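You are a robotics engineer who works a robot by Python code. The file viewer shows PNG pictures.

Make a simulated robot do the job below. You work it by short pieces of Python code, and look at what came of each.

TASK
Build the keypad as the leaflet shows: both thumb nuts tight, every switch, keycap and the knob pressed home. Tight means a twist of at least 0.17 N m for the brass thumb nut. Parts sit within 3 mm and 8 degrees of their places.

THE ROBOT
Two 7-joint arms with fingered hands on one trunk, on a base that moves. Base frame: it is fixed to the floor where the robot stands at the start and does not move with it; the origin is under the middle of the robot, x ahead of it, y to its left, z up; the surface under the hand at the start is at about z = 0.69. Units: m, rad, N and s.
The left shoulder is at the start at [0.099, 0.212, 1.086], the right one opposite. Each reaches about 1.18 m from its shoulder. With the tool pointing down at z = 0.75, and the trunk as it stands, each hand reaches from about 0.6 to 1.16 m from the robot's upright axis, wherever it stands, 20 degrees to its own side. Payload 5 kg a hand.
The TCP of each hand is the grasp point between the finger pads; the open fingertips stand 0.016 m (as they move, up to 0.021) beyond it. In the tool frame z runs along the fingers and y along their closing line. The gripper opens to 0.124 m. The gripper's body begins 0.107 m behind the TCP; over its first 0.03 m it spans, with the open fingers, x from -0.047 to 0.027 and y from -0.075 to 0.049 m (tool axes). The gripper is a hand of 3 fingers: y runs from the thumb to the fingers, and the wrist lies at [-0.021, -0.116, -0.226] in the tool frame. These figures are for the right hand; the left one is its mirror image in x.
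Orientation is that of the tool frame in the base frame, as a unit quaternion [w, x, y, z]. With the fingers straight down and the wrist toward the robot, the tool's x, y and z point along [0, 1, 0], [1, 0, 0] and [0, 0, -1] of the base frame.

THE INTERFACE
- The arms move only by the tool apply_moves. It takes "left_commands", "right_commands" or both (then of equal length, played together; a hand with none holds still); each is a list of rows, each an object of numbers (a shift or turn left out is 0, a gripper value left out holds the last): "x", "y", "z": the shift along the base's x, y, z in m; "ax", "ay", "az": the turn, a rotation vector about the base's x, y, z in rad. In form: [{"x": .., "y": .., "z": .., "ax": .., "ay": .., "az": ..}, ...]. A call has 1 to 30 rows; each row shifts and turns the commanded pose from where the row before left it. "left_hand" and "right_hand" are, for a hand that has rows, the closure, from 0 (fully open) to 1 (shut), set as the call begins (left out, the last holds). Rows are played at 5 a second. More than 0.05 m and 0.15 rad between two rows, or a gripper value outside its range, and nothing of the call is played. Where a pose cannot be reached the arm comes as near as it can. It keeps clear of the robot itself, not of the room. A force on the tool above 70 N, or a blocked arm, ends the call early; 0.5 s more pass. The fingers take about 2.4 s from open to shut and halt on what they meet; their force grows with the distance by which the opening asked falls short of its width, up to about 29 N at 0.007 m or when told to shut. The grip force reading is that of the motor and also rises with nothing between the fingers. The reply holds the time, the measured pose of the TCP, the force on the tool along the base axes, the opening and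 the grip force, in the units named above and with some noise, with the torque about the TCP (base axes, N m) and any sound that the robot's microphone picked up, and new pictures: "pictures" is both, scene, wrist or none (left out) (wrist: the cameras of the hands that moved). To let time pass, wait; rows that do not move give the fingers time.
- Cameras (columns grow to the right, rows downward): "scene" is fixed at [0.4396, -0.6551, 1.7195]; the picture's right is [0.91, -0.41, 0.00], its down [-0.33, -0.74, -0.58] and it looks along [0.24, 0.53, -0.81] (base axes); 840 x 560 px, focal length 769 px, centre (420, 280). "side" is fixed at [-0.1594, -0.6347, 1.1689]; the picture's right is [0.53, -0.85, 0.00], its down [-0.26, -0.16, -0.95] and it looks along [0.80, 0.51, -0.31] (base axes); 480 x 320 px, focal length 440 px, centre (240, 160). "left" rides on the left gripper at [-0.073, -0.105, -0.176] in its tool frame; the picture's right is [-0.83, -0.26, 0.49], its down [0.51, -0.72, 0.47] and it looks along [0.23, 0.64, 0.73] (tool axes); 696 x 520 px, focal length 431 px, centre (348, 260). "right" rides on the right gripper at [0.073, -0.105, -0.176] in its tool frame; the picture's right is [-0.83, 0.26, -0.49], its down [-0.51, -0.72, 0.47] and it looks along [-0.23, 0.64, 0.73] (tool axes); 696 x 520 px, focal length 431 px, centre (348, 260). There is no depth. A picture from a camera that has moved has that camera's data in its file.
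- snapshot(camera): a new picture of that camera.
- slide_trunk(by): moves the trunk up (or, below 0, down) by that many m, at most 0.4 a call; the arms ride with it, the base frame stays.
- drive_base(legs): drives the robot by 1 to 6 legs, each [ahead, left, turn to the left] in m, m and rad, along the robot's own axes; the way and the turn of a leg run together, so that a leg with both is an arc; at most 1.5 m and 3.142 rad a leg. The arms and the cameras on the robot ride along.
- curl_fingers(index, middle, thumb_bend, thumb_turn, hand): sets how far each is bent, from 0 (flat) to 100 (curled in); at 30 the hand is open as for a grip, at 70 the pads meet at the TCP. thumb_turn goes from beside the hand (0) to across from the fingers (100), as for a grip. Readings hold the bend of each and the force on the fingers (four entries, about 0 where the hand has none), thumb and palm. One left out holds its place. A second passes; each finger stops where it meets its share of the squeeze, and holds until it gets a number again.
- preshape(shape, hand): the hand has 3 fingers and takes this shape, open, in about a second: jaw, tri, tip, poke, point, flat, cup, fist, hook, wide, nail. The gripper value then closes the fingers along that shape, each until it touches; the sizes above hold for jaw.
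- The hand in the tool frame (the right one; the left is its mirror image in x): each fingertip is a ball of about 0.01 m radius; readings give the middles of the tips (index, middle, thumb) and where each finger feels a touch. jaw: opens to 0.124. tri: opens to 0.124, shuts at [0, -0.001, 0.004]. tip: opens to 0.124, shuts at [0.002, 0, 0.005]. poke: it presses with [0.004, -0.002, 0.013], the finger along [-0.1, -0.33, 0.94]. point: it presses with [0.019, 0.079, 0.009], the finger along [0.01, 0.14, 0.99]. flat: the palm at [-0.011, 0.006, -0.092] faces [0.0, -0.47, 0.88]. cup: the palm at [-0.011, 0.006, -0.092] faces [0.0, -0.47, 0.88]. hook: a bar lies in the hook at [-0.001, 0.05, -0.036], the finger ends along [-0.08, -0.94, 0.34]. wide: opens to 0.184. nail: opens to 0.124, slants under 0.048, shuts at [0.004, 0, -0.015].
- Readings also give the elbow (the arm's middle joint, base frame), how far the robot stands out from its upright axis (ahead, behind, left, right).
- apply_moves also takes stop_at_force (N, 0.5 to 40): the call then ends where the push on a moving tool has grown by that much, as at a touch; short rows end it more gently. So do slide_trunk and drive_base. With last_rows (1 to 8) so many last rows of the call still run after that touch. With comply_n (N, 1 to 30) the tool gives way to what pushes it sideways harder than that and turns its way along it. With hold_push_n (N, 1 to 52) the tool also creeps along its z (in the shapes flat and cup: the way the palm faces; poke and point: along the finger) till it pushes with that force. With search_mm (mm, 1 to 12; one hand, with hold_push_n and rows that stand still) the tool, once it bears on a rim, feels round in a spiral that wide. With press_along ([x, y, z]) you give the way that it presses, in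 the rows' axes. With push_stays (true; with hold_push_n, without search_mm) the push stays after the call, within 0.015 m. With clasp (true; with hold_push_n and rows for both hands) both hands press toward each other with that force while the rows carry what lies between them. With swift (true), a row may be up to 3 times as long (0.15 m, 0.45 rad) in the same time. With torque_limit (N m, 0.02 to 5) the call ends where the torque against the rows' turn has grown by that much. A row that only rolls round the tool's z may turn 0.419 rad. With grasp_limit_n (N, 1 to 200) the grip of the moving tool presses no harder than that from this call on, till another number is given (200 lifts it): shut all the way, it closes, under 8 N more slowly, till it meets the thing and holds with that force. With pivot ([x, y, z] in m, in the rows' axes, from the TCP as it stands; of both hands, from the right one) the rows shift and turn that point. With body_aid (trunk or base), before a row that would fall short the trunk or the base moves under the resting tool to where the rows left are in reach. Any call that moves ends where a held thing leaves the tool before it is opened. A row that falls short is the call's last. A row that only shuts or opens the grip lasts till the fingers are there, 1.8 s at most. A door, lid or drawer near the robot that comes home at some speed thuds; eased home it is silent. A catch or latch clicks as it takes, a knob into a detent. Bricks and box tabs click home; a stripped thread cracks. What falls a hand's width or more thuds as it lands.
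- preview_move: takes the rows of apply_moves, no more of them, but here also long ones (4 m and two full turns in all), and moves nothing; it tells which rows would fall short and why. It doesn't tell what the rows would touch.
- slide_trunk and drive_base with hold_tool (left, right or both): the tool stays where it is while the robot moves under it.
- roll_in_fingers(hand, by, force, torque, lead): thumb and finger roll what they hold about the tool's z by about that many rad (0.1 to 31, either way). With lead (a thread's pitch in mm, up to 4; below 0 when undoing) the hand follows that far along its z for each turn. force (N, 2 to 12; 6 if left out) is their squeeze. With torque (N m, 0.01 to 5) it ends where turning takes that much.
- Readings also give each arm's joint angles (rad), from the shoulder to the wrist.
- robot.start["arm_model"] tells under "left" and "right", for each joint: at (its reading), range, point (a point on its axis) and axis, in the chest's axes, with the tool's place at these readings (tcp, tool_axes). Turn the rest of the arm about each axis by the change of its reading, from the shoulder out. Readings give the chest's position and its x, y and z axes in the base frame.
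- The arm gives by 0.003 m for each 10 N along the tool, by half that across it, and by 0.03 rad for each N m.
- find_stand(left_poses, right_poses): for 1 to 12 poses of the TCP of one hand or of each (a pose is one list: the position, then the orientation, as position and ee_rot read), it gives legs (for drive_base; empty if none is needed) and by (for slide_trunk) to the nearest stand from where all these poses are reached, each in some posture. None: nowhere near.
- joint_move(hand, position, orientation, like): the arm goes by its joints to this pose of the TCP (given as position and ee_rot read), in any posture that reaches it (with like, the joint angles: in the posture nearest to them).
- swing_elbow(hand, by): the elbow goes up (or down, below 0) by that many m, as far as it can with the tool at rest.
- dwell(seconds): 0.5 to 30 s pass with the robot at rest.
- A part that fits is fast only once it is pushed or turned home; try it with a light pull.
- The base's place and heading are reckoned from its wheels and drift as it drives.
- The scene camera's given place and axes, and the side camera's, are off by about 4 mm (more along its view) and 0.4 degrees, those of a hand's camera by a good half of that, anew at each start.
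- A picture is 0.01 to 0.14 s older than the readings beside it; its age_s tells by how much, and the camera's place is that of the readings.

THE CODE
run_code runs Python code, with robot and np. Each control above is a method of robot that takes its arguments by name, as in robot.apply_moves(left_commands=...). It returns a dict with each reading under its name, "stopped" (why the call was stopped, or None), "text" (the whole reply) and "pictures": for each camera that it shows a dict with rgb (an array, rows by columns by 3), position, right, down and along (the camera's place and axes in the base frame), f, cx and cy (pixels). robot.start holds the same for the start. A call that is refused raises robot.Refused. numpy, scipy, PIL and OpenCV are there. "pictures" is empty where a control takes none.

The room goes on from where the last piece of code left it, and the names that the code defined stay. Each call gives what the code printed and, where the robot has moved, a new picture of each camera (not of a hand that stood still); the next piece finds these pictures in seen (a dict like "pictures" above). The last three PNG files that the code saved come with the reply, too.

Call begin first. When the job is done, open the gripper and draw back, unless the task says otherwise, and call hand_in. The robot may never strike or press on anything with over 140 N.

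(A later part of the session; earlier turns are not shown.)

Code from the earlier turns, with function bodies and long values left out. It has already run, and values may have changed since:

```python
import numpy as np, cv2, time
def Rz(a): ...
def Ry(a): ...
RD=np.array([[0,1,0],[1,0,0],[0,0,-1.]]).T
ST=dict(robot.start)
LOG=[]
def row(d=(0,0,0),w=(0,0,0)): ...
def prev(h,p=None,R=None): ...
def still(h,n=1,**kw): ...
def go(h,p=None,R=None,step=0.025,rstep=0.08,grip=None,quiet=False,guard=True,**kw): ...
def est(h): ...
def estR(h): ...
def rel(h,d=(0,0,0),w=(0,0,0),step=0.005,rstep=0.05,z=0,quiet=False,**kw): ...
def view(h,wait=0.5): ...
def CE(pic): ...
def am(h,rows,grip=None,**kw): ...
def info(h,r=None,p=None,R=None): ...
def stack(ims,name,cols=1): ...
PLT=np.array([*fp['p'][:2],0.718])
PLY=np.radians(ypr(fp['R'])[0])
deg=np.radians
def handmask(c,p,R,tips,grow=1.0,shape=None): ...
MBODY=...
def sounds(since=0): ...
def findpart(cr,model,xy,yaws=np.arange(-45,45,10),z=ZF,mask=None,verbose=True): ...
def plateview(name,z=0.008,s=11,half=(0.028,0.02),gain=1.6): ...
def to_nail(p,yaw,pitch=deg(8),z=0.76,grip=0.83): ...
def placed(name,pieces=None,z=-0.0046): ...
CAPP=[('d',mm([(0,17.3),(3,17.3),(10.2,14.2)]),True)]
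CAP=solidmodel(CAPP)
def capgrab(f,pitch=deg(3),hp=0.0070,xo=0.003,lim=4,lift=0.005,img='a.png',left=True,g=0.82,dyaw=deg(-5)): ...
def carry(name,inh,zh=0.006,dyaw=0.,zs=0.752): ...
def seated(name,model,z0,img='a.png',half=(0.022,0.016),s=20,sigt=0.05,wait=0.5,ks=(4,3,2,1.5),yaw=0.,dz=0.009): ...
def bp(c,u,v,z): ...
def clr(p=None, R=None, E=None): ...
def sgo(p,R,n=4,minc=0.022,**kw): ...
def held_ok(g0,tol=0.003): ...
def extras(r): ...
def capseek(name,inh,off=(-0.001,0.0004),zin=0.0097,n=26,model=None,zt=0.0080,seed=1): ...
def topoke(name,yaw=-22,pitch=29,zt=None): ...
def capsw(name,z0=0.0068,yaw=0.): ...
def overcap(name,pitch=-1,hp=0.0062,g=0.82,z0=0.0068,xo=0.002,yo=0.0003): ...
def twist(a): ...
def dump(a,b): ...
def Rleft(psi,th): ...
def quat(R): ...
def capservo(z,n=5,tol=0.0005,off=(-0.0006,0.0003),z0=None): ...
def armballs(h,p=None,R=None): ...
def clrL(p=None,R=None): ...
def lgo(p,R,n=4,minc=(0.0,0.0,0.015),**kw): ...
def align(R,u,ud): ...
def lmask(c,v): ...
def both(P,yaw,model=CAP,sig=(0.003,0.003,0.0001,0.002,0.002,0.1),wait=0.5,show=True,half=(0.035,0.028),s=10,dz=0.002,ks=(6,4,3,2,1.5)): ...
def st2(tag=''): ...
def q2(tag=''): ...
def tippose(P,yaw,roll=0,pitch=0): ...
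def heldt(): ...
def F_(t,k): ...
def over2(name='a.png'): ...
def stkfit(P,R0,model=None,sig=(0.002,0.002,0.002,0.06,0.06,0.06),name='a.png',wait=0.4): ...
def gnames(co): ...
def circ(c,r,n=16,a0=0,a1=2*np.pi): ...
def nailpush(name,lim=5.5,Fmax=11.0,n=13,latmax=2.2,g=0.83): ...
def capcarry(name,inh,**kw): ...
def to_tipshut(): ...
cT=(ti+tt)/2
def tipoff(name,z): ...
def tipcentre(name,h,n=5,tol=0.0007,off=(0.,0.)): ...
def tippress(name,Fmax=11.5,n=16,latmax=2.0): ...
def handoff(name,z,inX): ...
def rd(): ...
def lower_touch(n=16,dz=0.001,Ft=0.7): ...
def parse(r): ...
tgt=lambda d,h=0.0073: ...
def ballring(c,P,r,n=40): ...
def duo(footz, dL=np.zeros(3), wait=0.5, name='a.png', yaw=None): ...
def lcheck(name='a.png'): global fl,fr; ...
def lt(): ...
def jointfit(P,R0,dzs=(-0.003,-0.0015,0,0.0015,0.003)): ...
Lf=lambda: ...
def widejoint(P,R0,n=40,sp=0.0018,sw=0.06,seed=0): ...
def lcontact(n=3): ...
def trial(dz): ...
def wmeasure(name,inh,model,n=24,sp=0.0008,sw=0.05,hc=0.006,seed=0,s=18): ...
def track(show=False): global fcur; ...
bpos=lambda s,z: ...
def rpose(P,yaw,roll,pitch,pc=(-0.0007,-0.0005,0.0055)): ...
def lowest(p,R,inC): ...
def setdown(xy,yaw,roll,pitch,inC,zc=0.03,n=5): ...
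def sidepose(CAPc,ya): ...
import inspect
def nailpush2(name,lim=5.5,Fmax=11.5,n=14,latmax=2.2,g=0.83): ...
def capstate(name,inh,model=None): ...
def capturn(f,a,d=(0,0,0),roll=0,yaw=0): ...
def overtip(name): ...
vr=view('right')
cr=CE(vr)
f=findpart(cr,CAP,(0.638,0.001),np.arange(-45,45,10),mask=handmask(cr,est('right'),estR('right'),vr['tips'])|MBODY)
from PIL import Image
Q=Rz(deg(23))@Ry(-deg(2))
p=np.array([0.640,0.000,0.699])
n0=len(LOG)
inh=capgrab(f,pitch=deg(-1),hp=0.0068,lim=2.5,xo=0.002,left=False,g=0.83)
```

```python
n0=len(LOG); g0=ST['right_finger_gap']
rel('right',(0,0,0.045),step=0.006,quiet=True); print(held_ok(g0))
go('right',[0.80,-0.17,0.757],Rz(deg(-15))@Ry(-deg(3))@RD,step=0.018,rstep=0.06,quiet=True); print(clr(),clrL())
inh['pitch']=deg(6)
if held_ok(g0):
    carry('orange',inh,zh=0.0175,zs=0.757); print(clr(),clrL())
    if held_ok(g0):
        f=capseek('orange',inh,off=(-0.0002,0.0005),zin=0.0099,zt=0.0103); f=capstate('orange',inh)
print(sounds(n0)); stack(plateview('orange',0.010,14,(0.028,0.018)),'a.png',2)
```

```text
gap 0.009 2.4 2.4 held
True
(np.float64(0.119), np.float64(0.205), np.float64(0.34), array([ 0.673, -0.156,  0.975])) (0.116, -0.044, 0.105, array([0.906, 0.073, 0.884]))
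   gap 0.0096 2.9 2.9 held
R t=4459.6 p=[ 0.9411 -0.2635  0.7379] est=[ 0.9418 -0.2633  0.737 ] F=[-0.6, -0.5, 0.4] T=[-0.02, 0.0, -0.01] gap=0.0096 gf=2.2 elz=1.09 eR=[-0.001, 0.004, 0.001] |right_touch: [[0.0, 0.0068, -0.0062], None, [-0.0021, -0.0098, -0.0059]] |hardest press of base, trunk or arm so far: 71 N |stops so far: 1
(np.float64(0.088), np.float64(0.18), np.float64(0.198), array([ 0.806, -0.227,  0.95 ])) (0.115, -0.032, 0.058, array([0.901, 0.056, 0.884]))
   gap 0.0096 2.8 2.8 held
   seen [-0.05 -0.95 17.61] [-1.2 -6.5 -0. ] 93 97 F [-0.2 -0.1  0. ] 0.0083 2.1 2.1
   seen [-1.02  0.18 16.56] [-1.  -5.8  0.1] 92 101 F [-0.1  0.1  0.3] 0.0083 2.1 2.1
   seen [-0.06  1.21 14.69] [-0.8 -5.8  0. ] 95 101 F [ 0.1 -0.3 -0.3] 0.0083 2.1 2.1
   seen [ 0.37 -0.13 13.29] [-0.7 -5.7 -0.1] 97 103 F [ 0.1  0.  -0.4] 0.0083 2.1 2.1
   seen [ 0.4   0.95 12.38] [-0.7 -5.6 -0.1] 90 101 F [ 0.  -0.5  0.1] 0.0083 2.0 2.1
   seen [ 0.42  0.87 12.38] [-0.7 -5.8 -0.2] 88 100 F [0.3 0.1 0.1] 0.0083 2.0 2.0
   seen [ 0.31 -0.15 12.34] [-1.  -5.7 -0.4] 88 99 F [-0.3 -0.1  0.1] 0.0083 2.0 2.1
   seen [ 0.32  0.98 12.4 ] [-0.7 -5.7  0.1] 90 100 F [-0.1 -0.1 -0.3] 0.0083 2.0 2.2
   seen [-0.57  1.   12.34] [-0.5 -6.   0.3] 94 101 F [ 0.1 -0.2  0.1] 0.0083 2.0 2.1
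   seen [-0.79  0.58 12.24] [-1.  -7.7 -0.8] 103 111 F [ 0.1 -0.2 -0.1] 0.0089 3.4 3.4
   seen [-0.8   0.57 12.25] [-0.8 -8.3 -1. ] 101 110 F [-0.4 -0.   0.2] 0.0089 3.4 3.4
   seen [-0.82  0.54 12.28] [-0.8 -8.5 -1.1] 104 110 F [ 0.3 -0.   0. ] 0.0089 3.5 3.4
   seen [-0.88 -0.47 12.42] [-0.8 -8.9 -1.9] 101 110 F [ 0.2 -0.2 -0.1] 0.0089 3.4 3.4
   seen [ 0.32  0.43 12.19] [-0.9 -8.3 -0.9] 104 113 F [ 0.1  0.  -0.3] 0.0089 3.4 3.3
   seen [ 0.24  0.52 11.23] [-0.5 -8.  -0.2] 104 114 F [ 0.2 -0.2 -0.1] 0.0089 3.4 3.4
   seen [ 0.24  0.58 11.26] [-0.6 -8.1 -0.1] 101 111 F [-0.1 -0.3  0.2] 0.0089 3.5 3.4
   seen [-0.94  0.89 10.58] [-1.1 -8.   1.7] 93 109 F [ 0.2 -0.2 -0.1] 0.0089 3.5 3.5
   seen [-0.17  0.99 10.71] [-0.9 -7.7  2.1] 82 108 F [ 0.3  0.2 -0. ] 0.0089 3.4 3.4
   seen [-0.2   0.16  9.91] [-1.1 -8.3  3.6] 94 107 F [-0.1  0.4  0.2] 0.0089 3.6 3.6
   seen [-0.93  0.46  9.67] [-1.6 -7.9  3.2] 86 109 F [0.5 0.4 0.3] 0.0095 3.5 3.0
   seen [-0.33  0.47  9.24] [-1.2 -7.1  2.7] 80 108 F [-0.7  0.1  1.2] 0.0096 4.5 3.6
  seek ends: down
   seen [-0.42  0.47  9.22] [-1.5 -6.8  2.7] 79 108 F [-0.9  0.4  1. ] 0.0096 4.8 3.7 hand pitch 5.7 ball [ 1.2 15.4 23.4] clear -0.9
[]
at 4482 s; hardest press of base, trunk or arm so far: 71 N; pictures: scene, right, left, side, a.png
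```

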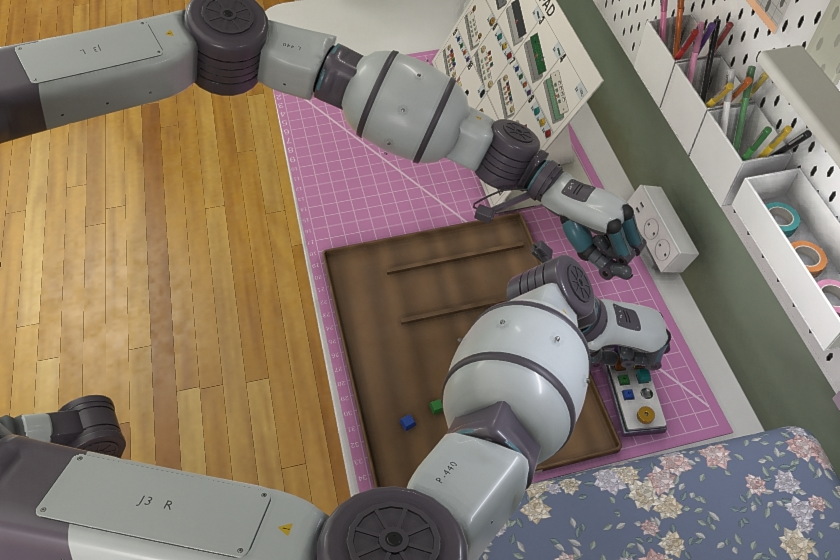

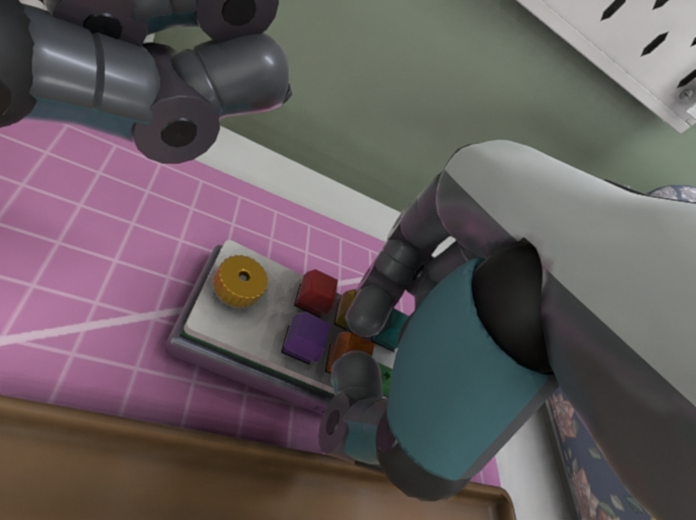

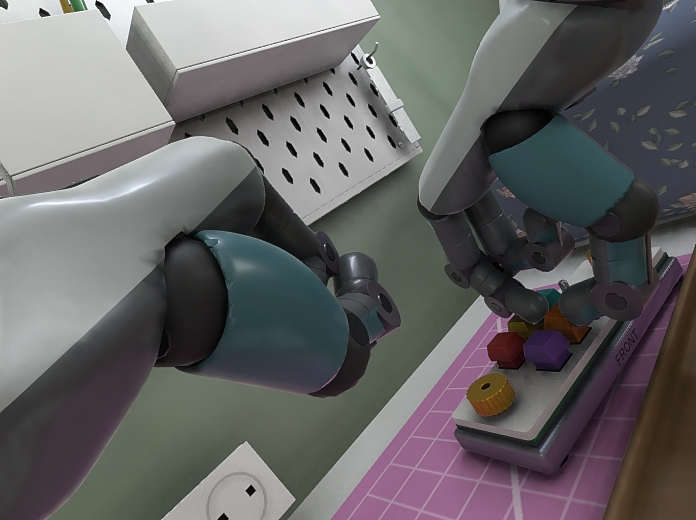

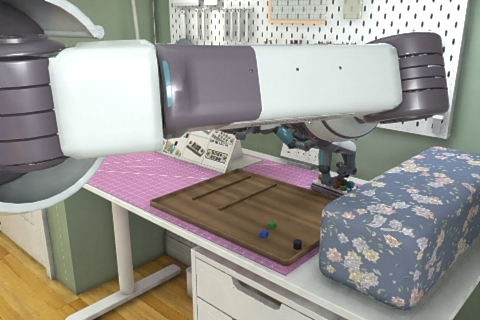

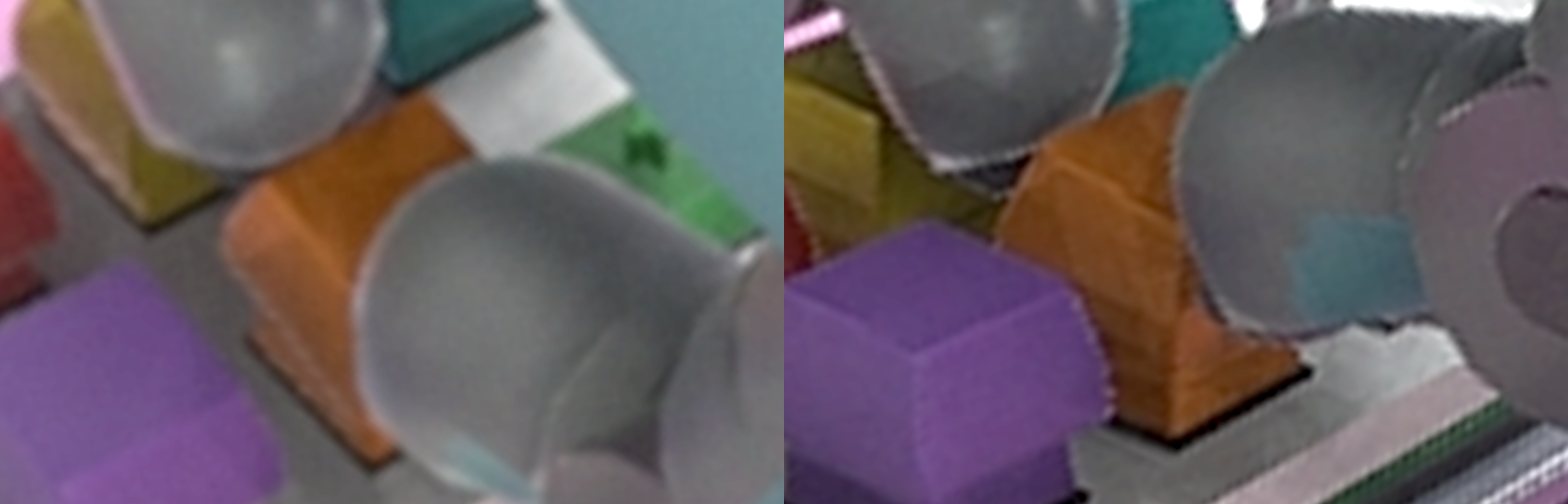

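```python
n0=len(LOG)
for i in range(4):
    z=f['p'][2]-PLT[2]
    capturn(f,-2.2,(float(np.clip(f['F'][0]*0.0003,-0.0004,0.0004)),0,float(np.clip(0.0091-z,-0.0005,0.0003)))); f=capstate('orange',inh)
    if np.abs(f['F']).max()>1.9 or f['clear']>1.9 or sounds(n0): break
print(sounds(n0),ST['right_fingertips']); stack(plateview('orange',0.010,14,(0.028,0.018)),'a.png',2)
```

```text
seen [-0.75  1.3   8.79] [-3.5 -8.4  3.1] 66 106 F [ 0.1 -0.6  0. ] 0.0095 2.5 2.7 hand pitch 7.7 ball [-0.7 15.3 24. ] clear 0.7
   seen [-1.06  1.6   9.25] [ -3.5 -11.2   4.3] 62 104 F [-0.2 -0.4  0.6] 0.0095 3.0 3.1 hand pitch 10.3 ball [-1.3 15.4 25. ] clear 1.9
[] [[0.0062, 0.013, -0.0138], [-0.013, -0.0031, -0.0629], [0.0027, -0.017, -0.0163]]
at 4485 s; hardest press of base, trunk or arm so far: 71 N; pictures: scene, right, side, a.png
```

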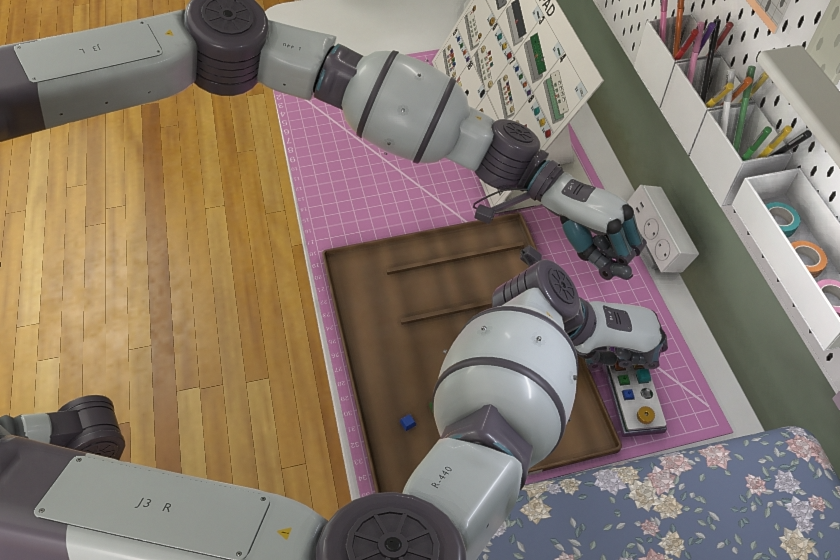

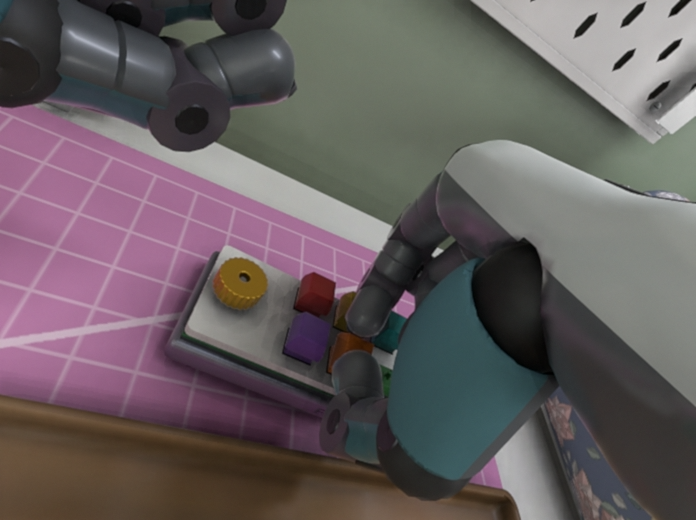

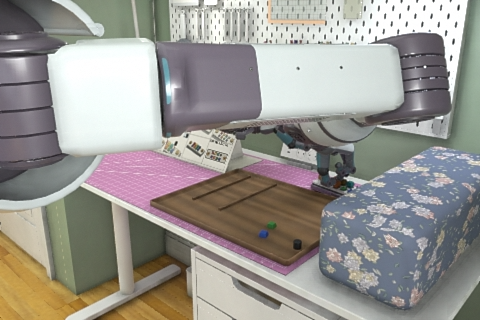

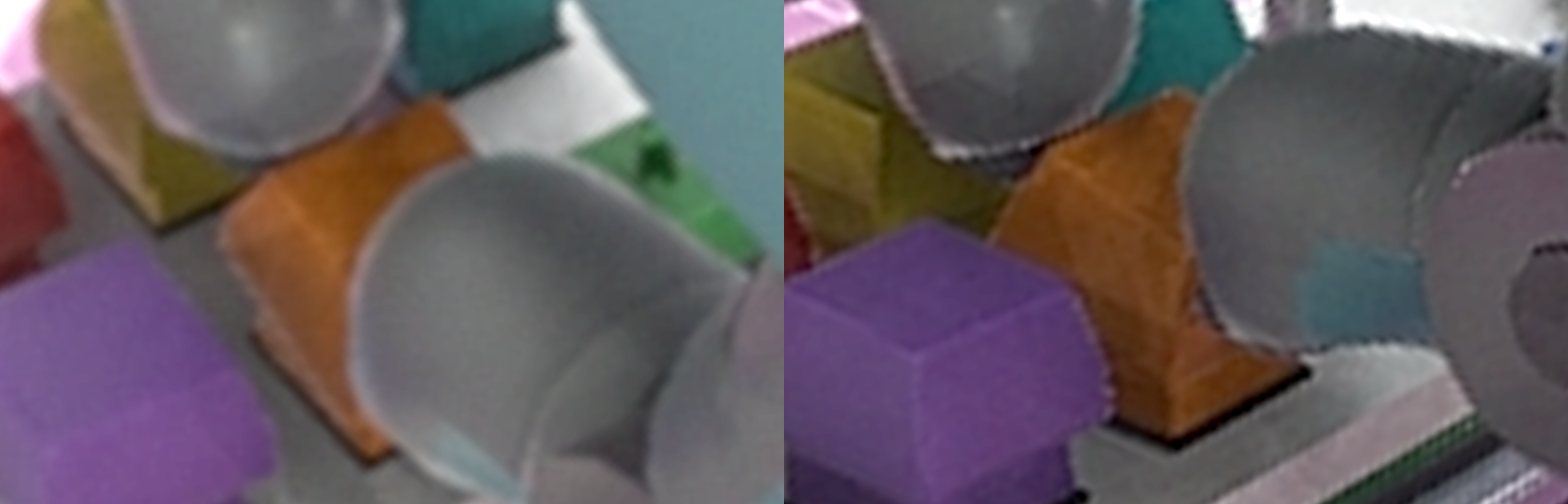

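```python
n0=len(LOG); Rp=Rz(PLY)
r=am('right',[row(Rp@[-0.0005,0,0.0013]),row(Rp@[0,0,0.0012]),row((0,0,0.001)),row(),row(),row()],grip=0.895); print(ST['right_mean force'],ST['right_finger_gap'],ST['right_finger forces'],ST['right_fingertips'],extras(r))
print(sounds(n0)); stack(plateview('orange',0.010,14,(0.028,0.018)),'a.png',2)
```

```text
[-0.25, -0.08, 0.19] 0.0126 [0.0, 0.0, 0.0, 0.0, 0.1, 0.0] [[0.0056, 0.0169, -0.0133], [-0.0138, -0.0032, -0.0564], [0.0027, -0.017, -0.0163]] []
[]
at 4486 s; hardest press of base, trunk or arm so far: 71 N; pictures: scene, right, side, a.png
```

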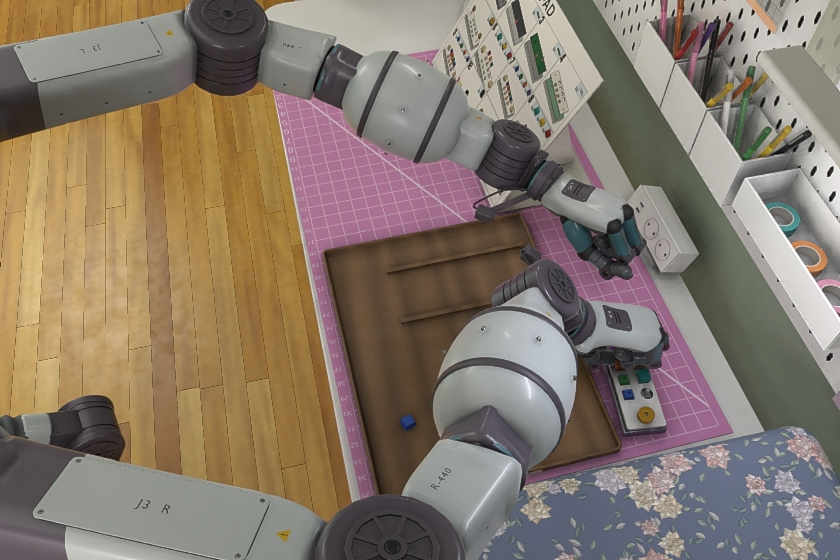

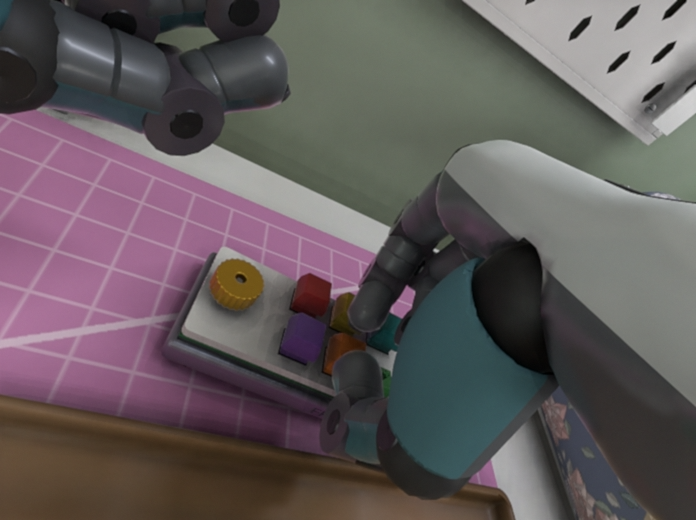

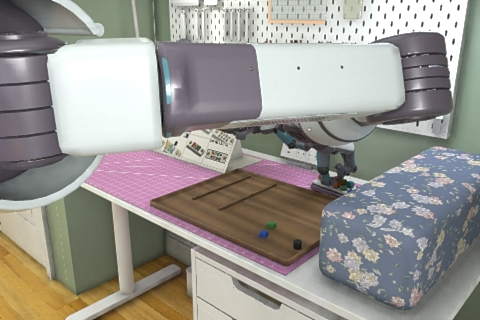

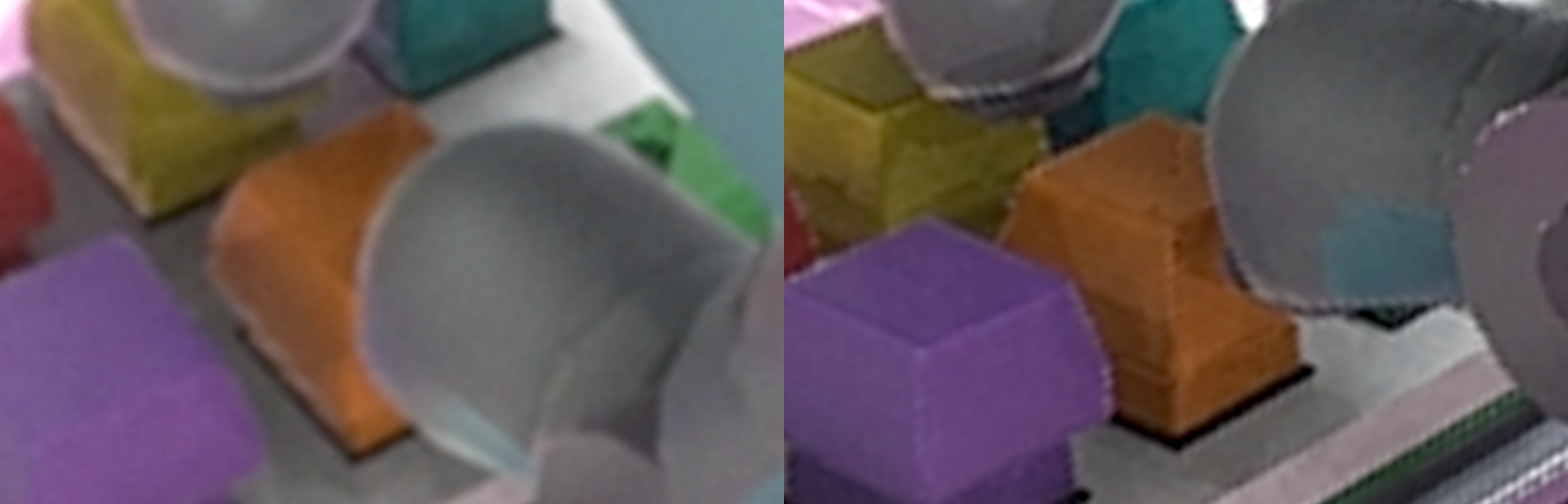

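```python
n0=len(LOG)
rel('right',Rp@[-0.001,0,0.012],step=0.002,quiet=True); rel('right',(0,0,0.02),step=0.006,quiet=True)
f=seated('orange',CAP,0.0072,img='a.png',half=(0.028,0.018),s=14); print(sounds(n0))
```

```text
orange sits at [-0.26  0.37  6.96] [-1.8 -0.4 -1.8] inl 113 159 plate [327, 445] [-0.4  0.5]
[]
at 4489 s; hardest press of base, trunk or arm so far: 71 N; pictures: scene, right, side, a.png
```

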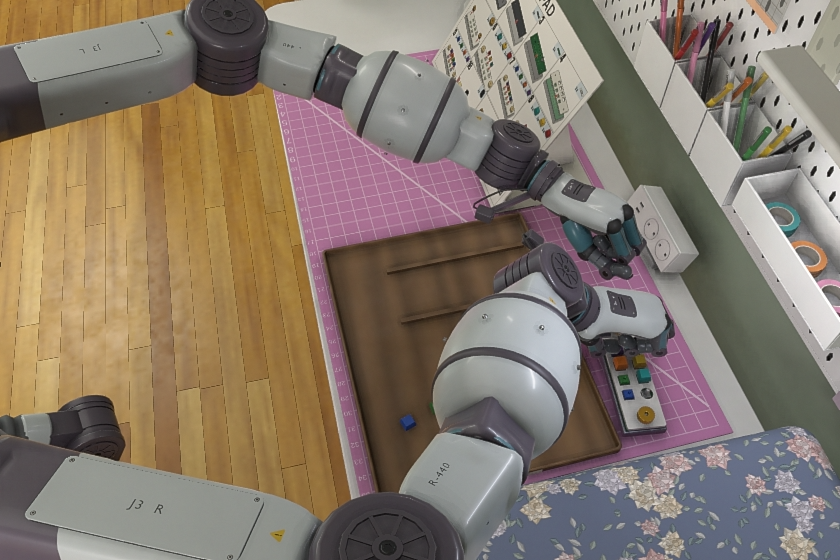

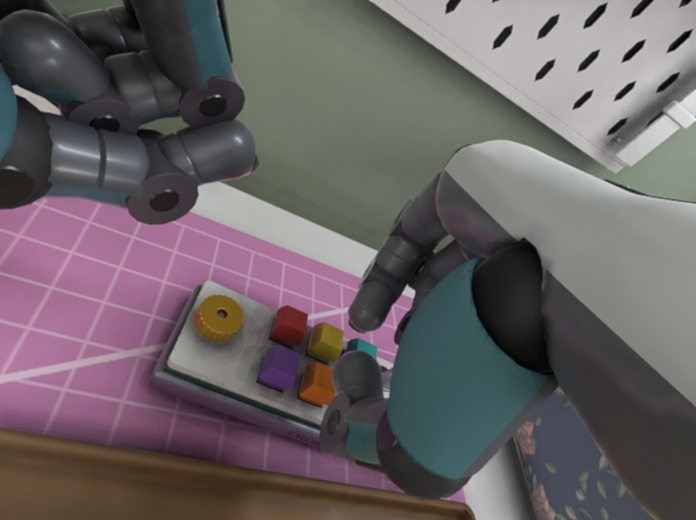

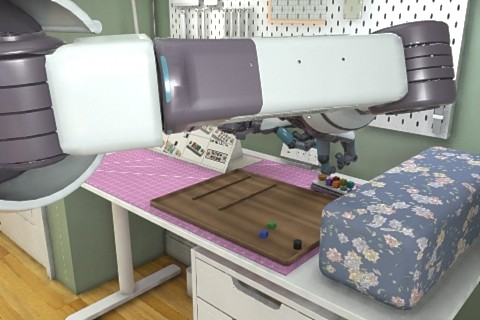

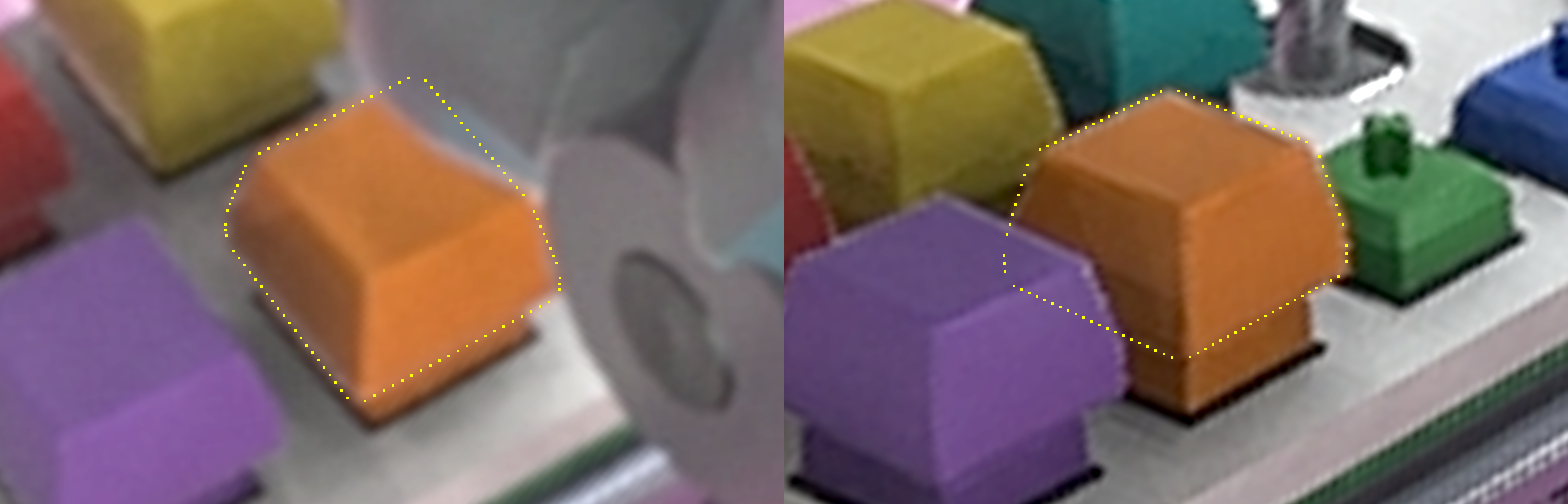

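```python
n0=len(LOG)
def cappress(name):
    n0=len(LOG); ti,tt=to_tipshut(); print(ti,tt,ST['right_fingertips'][1])
    if np.linalg.norm((ti+tt)/2-cT)>0.0015: print('tips differ'); return
    if overtip(name) is None: return
    print(clrL())
    ok=tipcentre(name,0.0145,n=3); ok=tipcentre(name,0.0115); print(ok,clrL(),sounds(n0))
    if not ok or sounds(n0): return
    why=tippress(name,Fmax=12.0,n=18)
    rel('right',(0,0,0.008),step=0.004,quiet=True)
    return why
placed('orange',CAPP,0.0068)
why=cappress('orange')
f=seated('orange',CAP,0.0068,img=None); print(sounds(n0))
stack(plateview('orange',0.010,12,(0.032,0.021)),'a.png',2)
```

```text
[0.0039 0.0032 0.0052] [-0.0005 -0.0121  0.0036] [-0.0138, -0.0032, -0.0564]
tips differ
  orange sits at [-0.13  0.16  6.89] [-0.8 -0.2 -0.3] inl 136 187 plate [358, 472] [-0.3  0.5]
[]
at 4501 s; hardest press of base, trunk or arm so far: 71 N; pictures: scene, right, side, a.png
```

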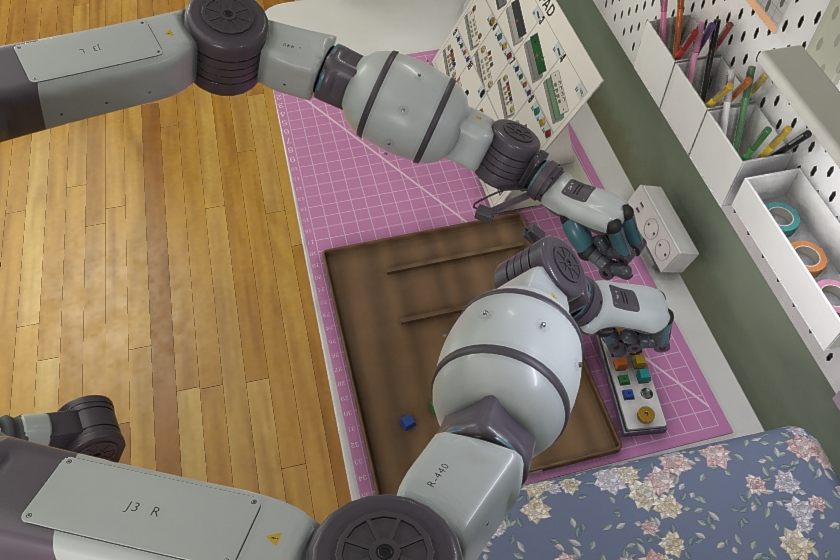

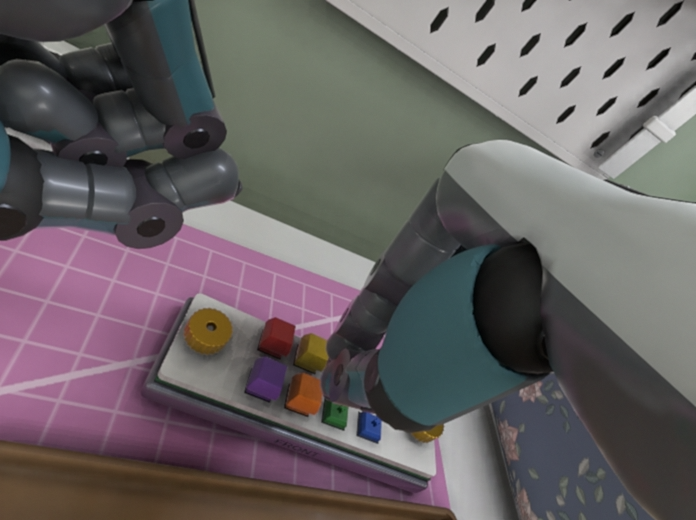

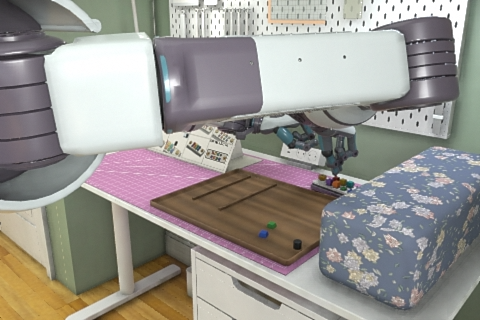

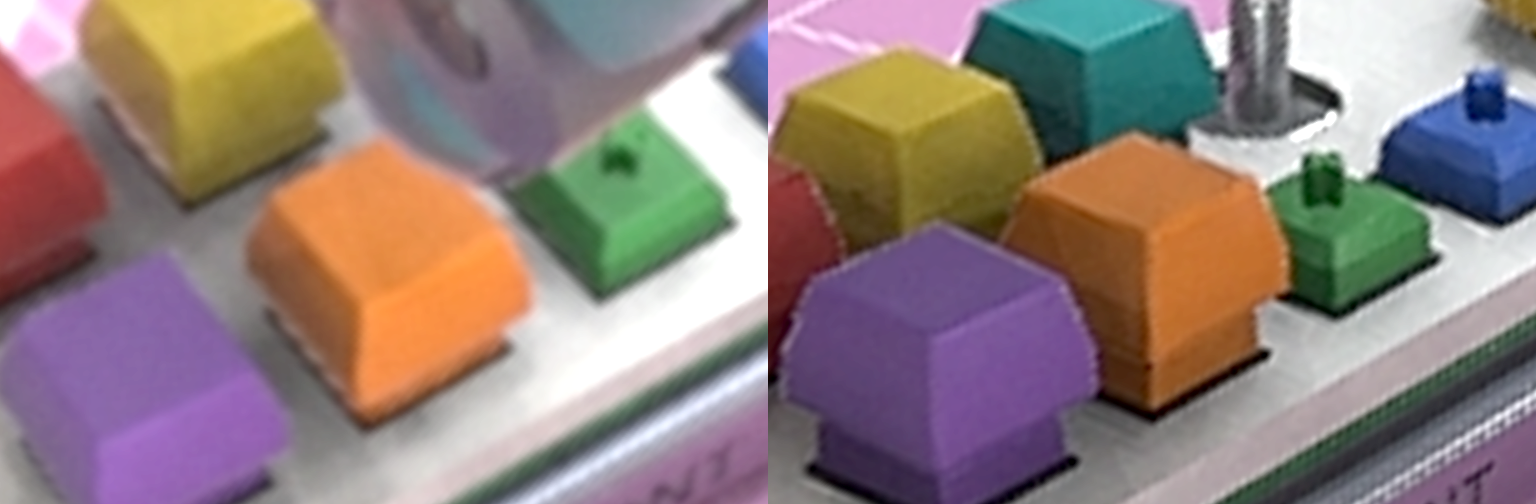

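```python
def tipmean(n=3):
    Ts=[]
    for i in range(n):
        still('right',5,grip=0.88); still('right',12,grip=1.0,grasp_limit_n=4); T=np.array(ST['right_fingertips'])[[0,2]]; Ts.append(T); print(np.round(T*1000,1).tolist())
    return np.mean(Ts,0)
T=tipmean(4); print(T.mean(0),cT)
```

```text
[[3.9, 7.0, 5.0], [0.2, -9.5, 4.1]]
[[4.4, 4.7, 4.5], [0.4, -10.8, 3.7]]
[[4.0, 7.2, 6.3], [0.3, -9.1, 2.4]]
[[4.2, 5.4, 5.5], [0.1, -10.3, 2.5]]
[ 0.0022 -0.0019  0.0043] [ 0.0021 -0.0025  0.004 ]
at 4523 s; hardest press of base, trunk or arm so far: 71 N; pictures: scene, side
```

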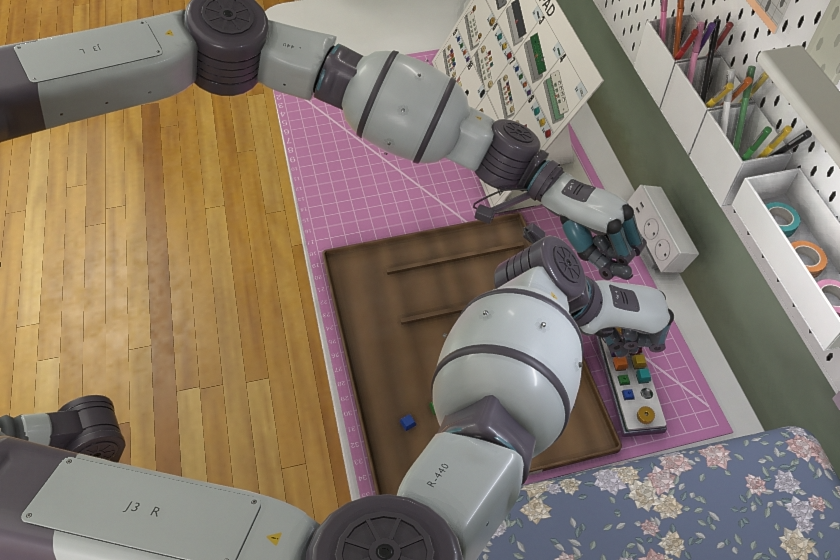

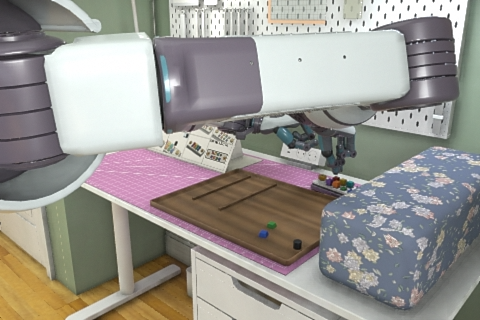

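```python
n0=len(LOG)
def cappress(name,shut=True):
    global cT
    n0=len(LOG)
    if shut: to_tipshut()
    T=np.array(ST['right_fingertips'])[[0,2]]; m=T.mean(0); print(np.round(T*1000,1).tolist())
    if abs(m[1]+0.0025)>0.003 or abs(T[0,1]-T[1,1]-0.016)>0.002: print('tips differ'); return
    cT=np.array([0.0021,0.8*m[1]+0.2*-0.0025,0.004])
    if overtip(name) is None: return
    print(clrL())
    ok=tipcentre(name,0.0145,n=3); ok=tipcentre(name,0.0115); print(ok,clrL(),sounds(n0))
    if not ok or sounds(n0): return
    why=tippress(name,Fmax=12.0,n=18)
    rel('right',(0,0,0.008),step=0.004,quiet=True)
    return why
why=cappress('orange',shut=False)
f=seated('orange',CAP,0.0068,img=None); print(sounds(n0))
stack(plateview('orange',0.010,12,(0.032,0.021)),'a.png',2)
```

```text
[[4.2, 5.4, 5.5], [0.1, -10.3, 2.5]]
  stage 1 gap to cover 0.109 table 0.209 bin 0.204 elbow [0.4797, -0.5051, 1.102] 
  stage 2 gap to cover 0.113 table 0.211 bin 0.193 elbow [0.4833, -0.4941, 1.1013] 
  stage 3 gap to cover 0.115 table 0.212 bin 0.183 elbow [0.49, -0.4917, 1.1027] 
  stage 4 gap to cover 0.115 table 0.213 bin 0.173 elbow [0.4957, -0.4867, 1.0965] 
(0.115, -0.032, 0.047, array([0.901, 0.056, 0.884]))
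   tips off [-1.8  1.3  2.5] F [-0.   0.2 -0.2] 0.0 0.0
   tips off [ 0.8 -0.9  0.8] F [-0.3  0.2 -0.3] 0.1 0.1
   tips off [-0.3 -0.7 -0. ] F [-0.3  0.3 -0.2] 0.0 0.1
   tips off [-0.3 -0.7  3. ] F [-0.2  0.3 -0.3] 0.1 0.0
   tips off [-0.1  0.7  0.7] F [-0.2 -0.   0.2] 0.0 0.0
True (0.115, -0.032, 0.045, array([0.901, 0.056, 0.884])) []
   F [-0.3  0.1 -0. ] 0.0 0.0 z 33.1 [[4.0, 5.0, 6.0], [0.0, -10.0, 2.0]] []
   F [0.  0.  0.1] 0.1 0.0 z 34.0 [[4.0, 5.0, 6.0], [0.0, -10.0, 2.0]] []
   F [ 0.1 -0.2  0.6] 0.1 0.1 z 31.9 [[4.0, 5.0, 6.0], [0.0, -10.0, 2.0]] []
   F [0.2 0.2 1.8] 0.1 0.0 z 31.5 [[4.0, 5.0, 6.0], [0.0, -10.0, 2.0]] []
   F [ 0.2 -0.2  3.5] 0.0 0.0 z 30.2 [[4.0, 5.0, 6.0], [0.0, -10.0, 2.0]] []
   F [-0.3 -0.4  4.3] 0.0 0.0 z 30.0 [[4.0, 5.0, 6.0], [0.0, -10.0, 2.0]] []
   F [ 0.1 -0.2  6.3] 9.8 0.0 z 29.8 [[4.0, 5.0, 6.0], [0.0, -10.0, 2.0]] []
   F [ 0.3 -0.5  6.4] 9.5 0.0 z 29.8 [[4.0, 5.0, 6.0], [0.0, -10.0, 2.0]] []
  (resync right [ 0.1 -1.3  5.5] [-0.001 -0.003 -0.001] )
   F [-0.5 -0.9  8.2] 10.5 0.1 z 31.5 [[4.0, 5.0, 6.0], [0.0, -10.0, 2.0]] []
   F [-0.8 -0.9  9.7] 11.5 0.0 z 31.3 [[4.0, 5.0, 6.0], [0.0, -10.0, 2.0]] ['heard: snap']
  (resync right [ 0.   0.  -5.7] [0.001 0.003 0.001] )
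  press ends: sound [('time_s: 4539.2', 'heard: snap')]
  orange sits at [-0.33  0.6   7.33] [ 1.3 -0.   0.8] inl 133 167 plate [337, 453] [-0.3  0.5]
[('time_s: 4539.2', 'heard: snap')]
at 4542 s; hardest press of base, trunk or arm so far: 71 N; pictures: scene, right, side, a.png
```

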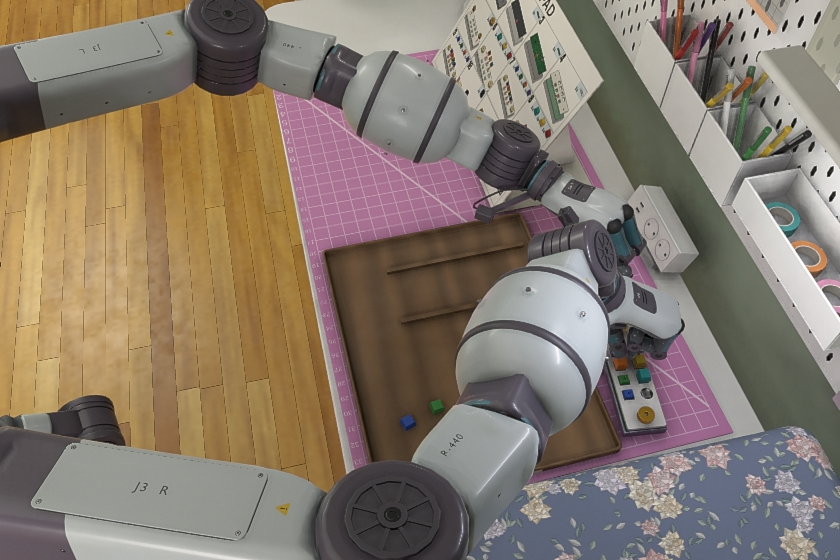

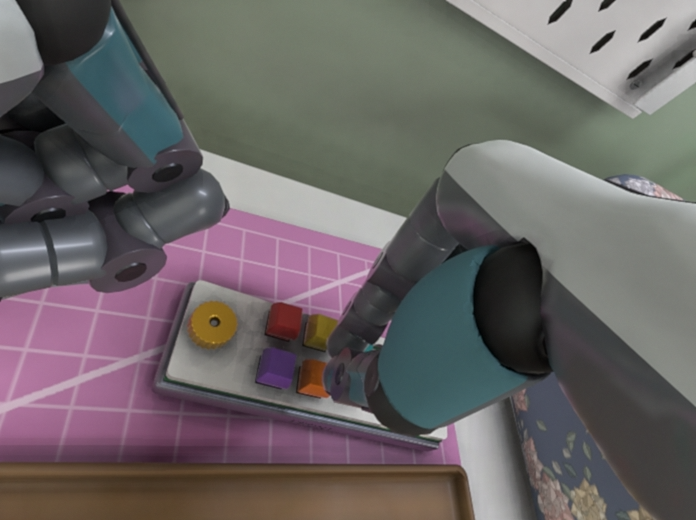

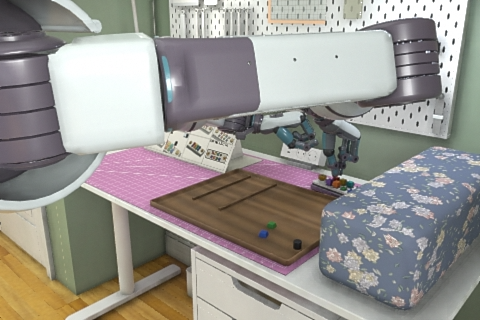

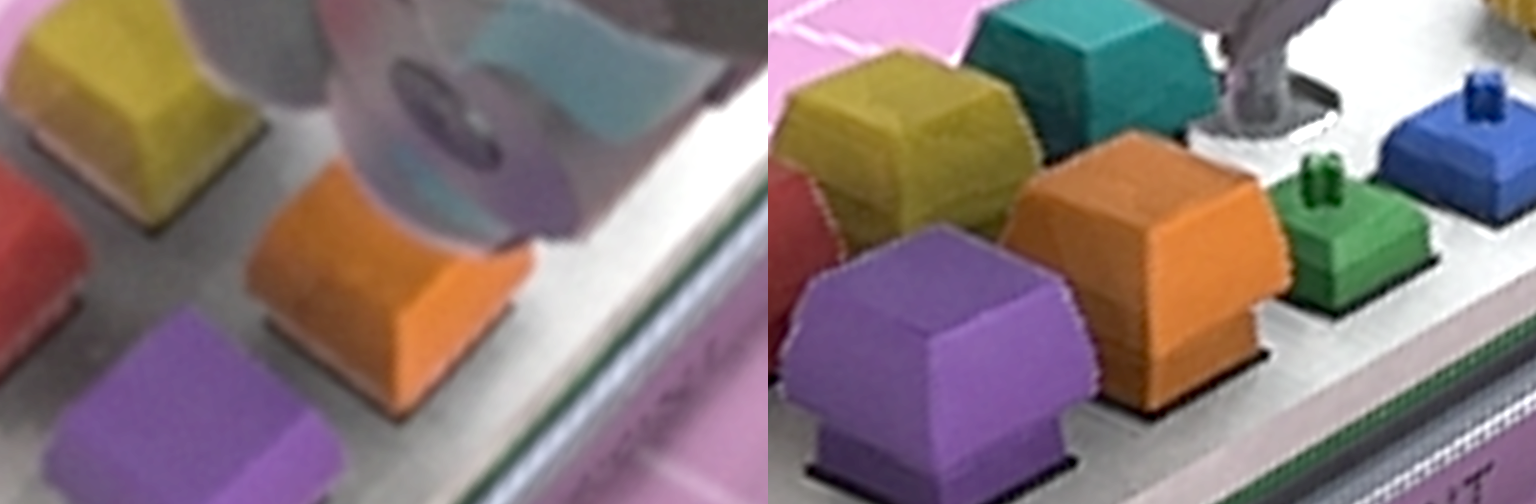

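```python
n0=len(LOG)
go('right',[*est('right')[:2],0.785],estR('right'),step=0.008,quiet=True)
still('right',5,grip=0.8)
go('right',[0.82,-0.23,0.79],Rz(deg(-15))@Ry(-deg(2))@RD,step=0.025,quiet=True); print(clr(),clrL())
Rg=Rz(deg(-5))@Ry(-deg(-1))@RD
print('at pick',clr(np.array([0.668,-0.205,0.698]),Rg),'blue',clr(np.array([0.620,-0.211,0.698]),Rz(deg(3))@Ry(deg(1))@RD))
sgo(np.array([0.668,-0.205,0.775]),Rg,step=0.02)
to_nail((0.668,-0.203),deg(-5),deg(-1),z=0.765,grip=0.83); info('right'); print(clr(),clr(np.array([0.668,-0.205,0.698]),Rg))
vr=view('right'); cr=CE(vr); mk=handmask(cr,est('right'),estR('right'),vr['tips'])|MBODY
f=findpart(cr,CAP,(0.668,-0.203),[-10,0,10],mask=mk); fb=findpart(cr,CAP,(0.620,-0.209),[-2,8,18],mask=mk)
print(sounds(n0))
```

```text
(np.float64(0.125), np.float64(0.241), np.float64(0.305), array([ 0.696, -0.217,  1.011])) (0.115, -0.032, 0.13, array([0.901, 0.056, 0.884]))
at pick (np.float64(0.069), np.float64(0.156), np.float64(0.448), array([ 0.555, -0.216,  0.926])) blue (np.float64(0.061), np.float64(0.156), np.float64(0.488), array([ 0.509, -0.238,  0.926]))
  stage 1 gap to cover 0.122 table 0.240 bin 0.340 elbow [0.4157, -0.5693, 1.1217] 
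  stage 2 gap to cover 0.119 table 0.237 bin 0.376 elbow [0.4042, -0.5825, 1.1208] 
  stage 3 gap to cover 0.115 table 0.236 bin 0.409 elbow [0.3849, -0.5944, 1.1163] 
  stage 4 gap to cover 0.110 table 0.233 bin 0.444 elbow [0.3716, -0.6058, 1.1116] 
R t=4555.0 p=[ 0.6677 -0.2074  0.7651] est=[ 0.6679 -0.2072  0.765 ] F=[0.1, -0.2, 0.0] T=[-0.03, 0.0, -0.03] gap=0.0210 gf=0.0 elz=1.11
(np.float64(0.103), np.float64(0.223), np.float64(0.444), array([ 0.555, -0.218,  0.993])) (np.float64(0.057), np.float64(0.156), np.float64(0.448), array([ 0.555, -0.216,  0.926]))
  part [ 0.6705 -0.2036  0.6962] yaw -2.5 inl 98 98
  part [ 0.6215 -0.2091  0.6962] yaw 7.8 inl 86 102
[]
at 4556 s; hardest press of base, trunk or arm so far: 71 N; pictures: scene, right, side
```

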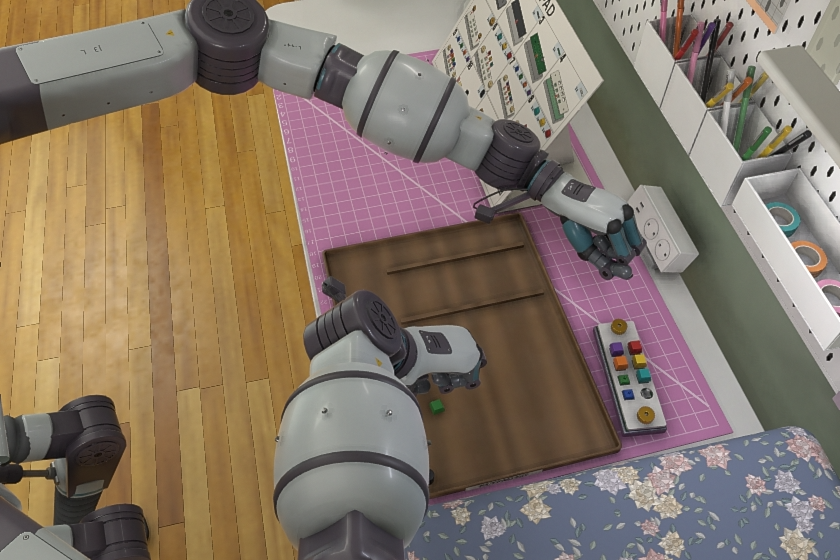

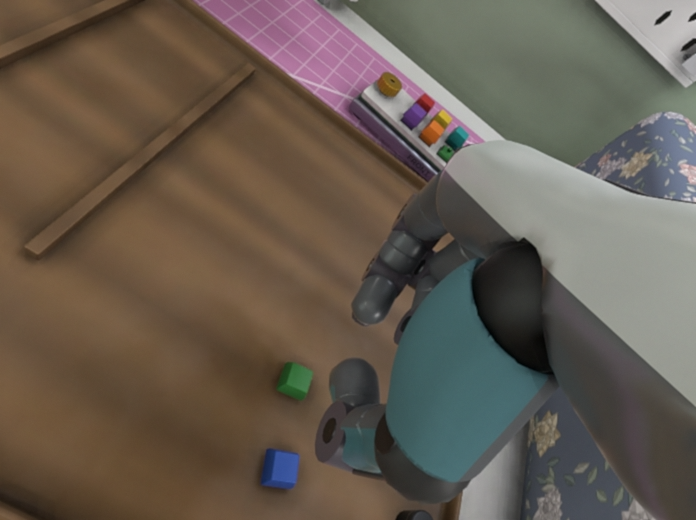

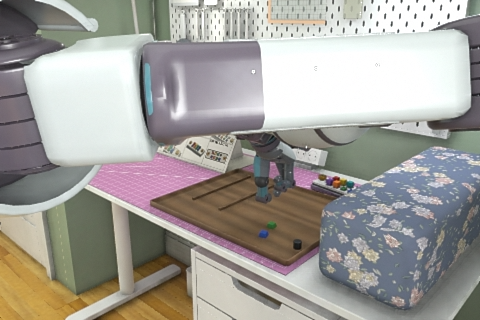

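```python
n0=len(LOG)
inh=capgrab(f,pitch=deg(0),hp=0.0074,lim=2.5,xo=0.002,left=False,g=0.84); print(sounds(n0),ST['right_fingertips'],clr())
```

```text
part [ 0.6713 -0.2035  0.6962] yaw -2.2 inl 52 62
  part [ 0.6714 -0.2038  0.6962] yaw -2.4 inl 61 62
R t=4560.8 p=[ 0.6705 -0.2051  0.6995] est=[ 0.6716 -0.2057  0.6984] F=[0.2, -0.6, -0.9] T=[0.01, 0.0, 0.07] gap=0.0204 gf=0.0 elz=1.07
R t=4564.5 p=[ 0.6704 -0.2051  0.6998] est=[ 0.6716 -0.2057  0.6984] F=[-0.3, -0.3, 0.9] T=[-0.01, 0.0, 0.03] gap=0.0092 gf=2.8 elz=1.07 |left_mean force: [0.05, -0.05, 0.23] |right_mean force: [0.18, 0.06, 0.35] |right_touch: [[-0.0011, 0.0069, -0.0062], None, [-0.0032, -0.0088, -0.0056]] |hardest press of base, trunk or arm so far: 71 N |stops so far: 1
  tips [[0.0051, 0.0143, -0.014], [-0.012, -0.0039, -0.0628], [0.0034, -0.0161, -0.0172]] forces [2.4, 0.0, 0.0, 0.1, 2.5, 0.1] gap 0.0092 gf 2.8
  tips [[0.0051, 0.0143, -0.014], [-0.012, -0.0039, -0.0628], [0.0029, -0.0171, -0.0162]] forces [2.4, 0.1, 0.0, 0.0, 2.3, 0.1] gap 0.0092 gf 2.3
  in hand [-1.2  2.2 -2.2] yaw 4.7 tilt [-0.3  0.1] inl 52 57
[] [[0.0051, 0.0143, -0.014], [-0.012, -0.0039, -0.0628], [0.0029, -0.0171, -0.0162]] (np.float64(0.052), np.float64(0.159), np.float64(0.45), array([ 0.553, -0.212,  0.929]))
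at 4566 s; hardest press of base, trunk or arm so far: 71 N; pictures: scene, right, side, a.png
```

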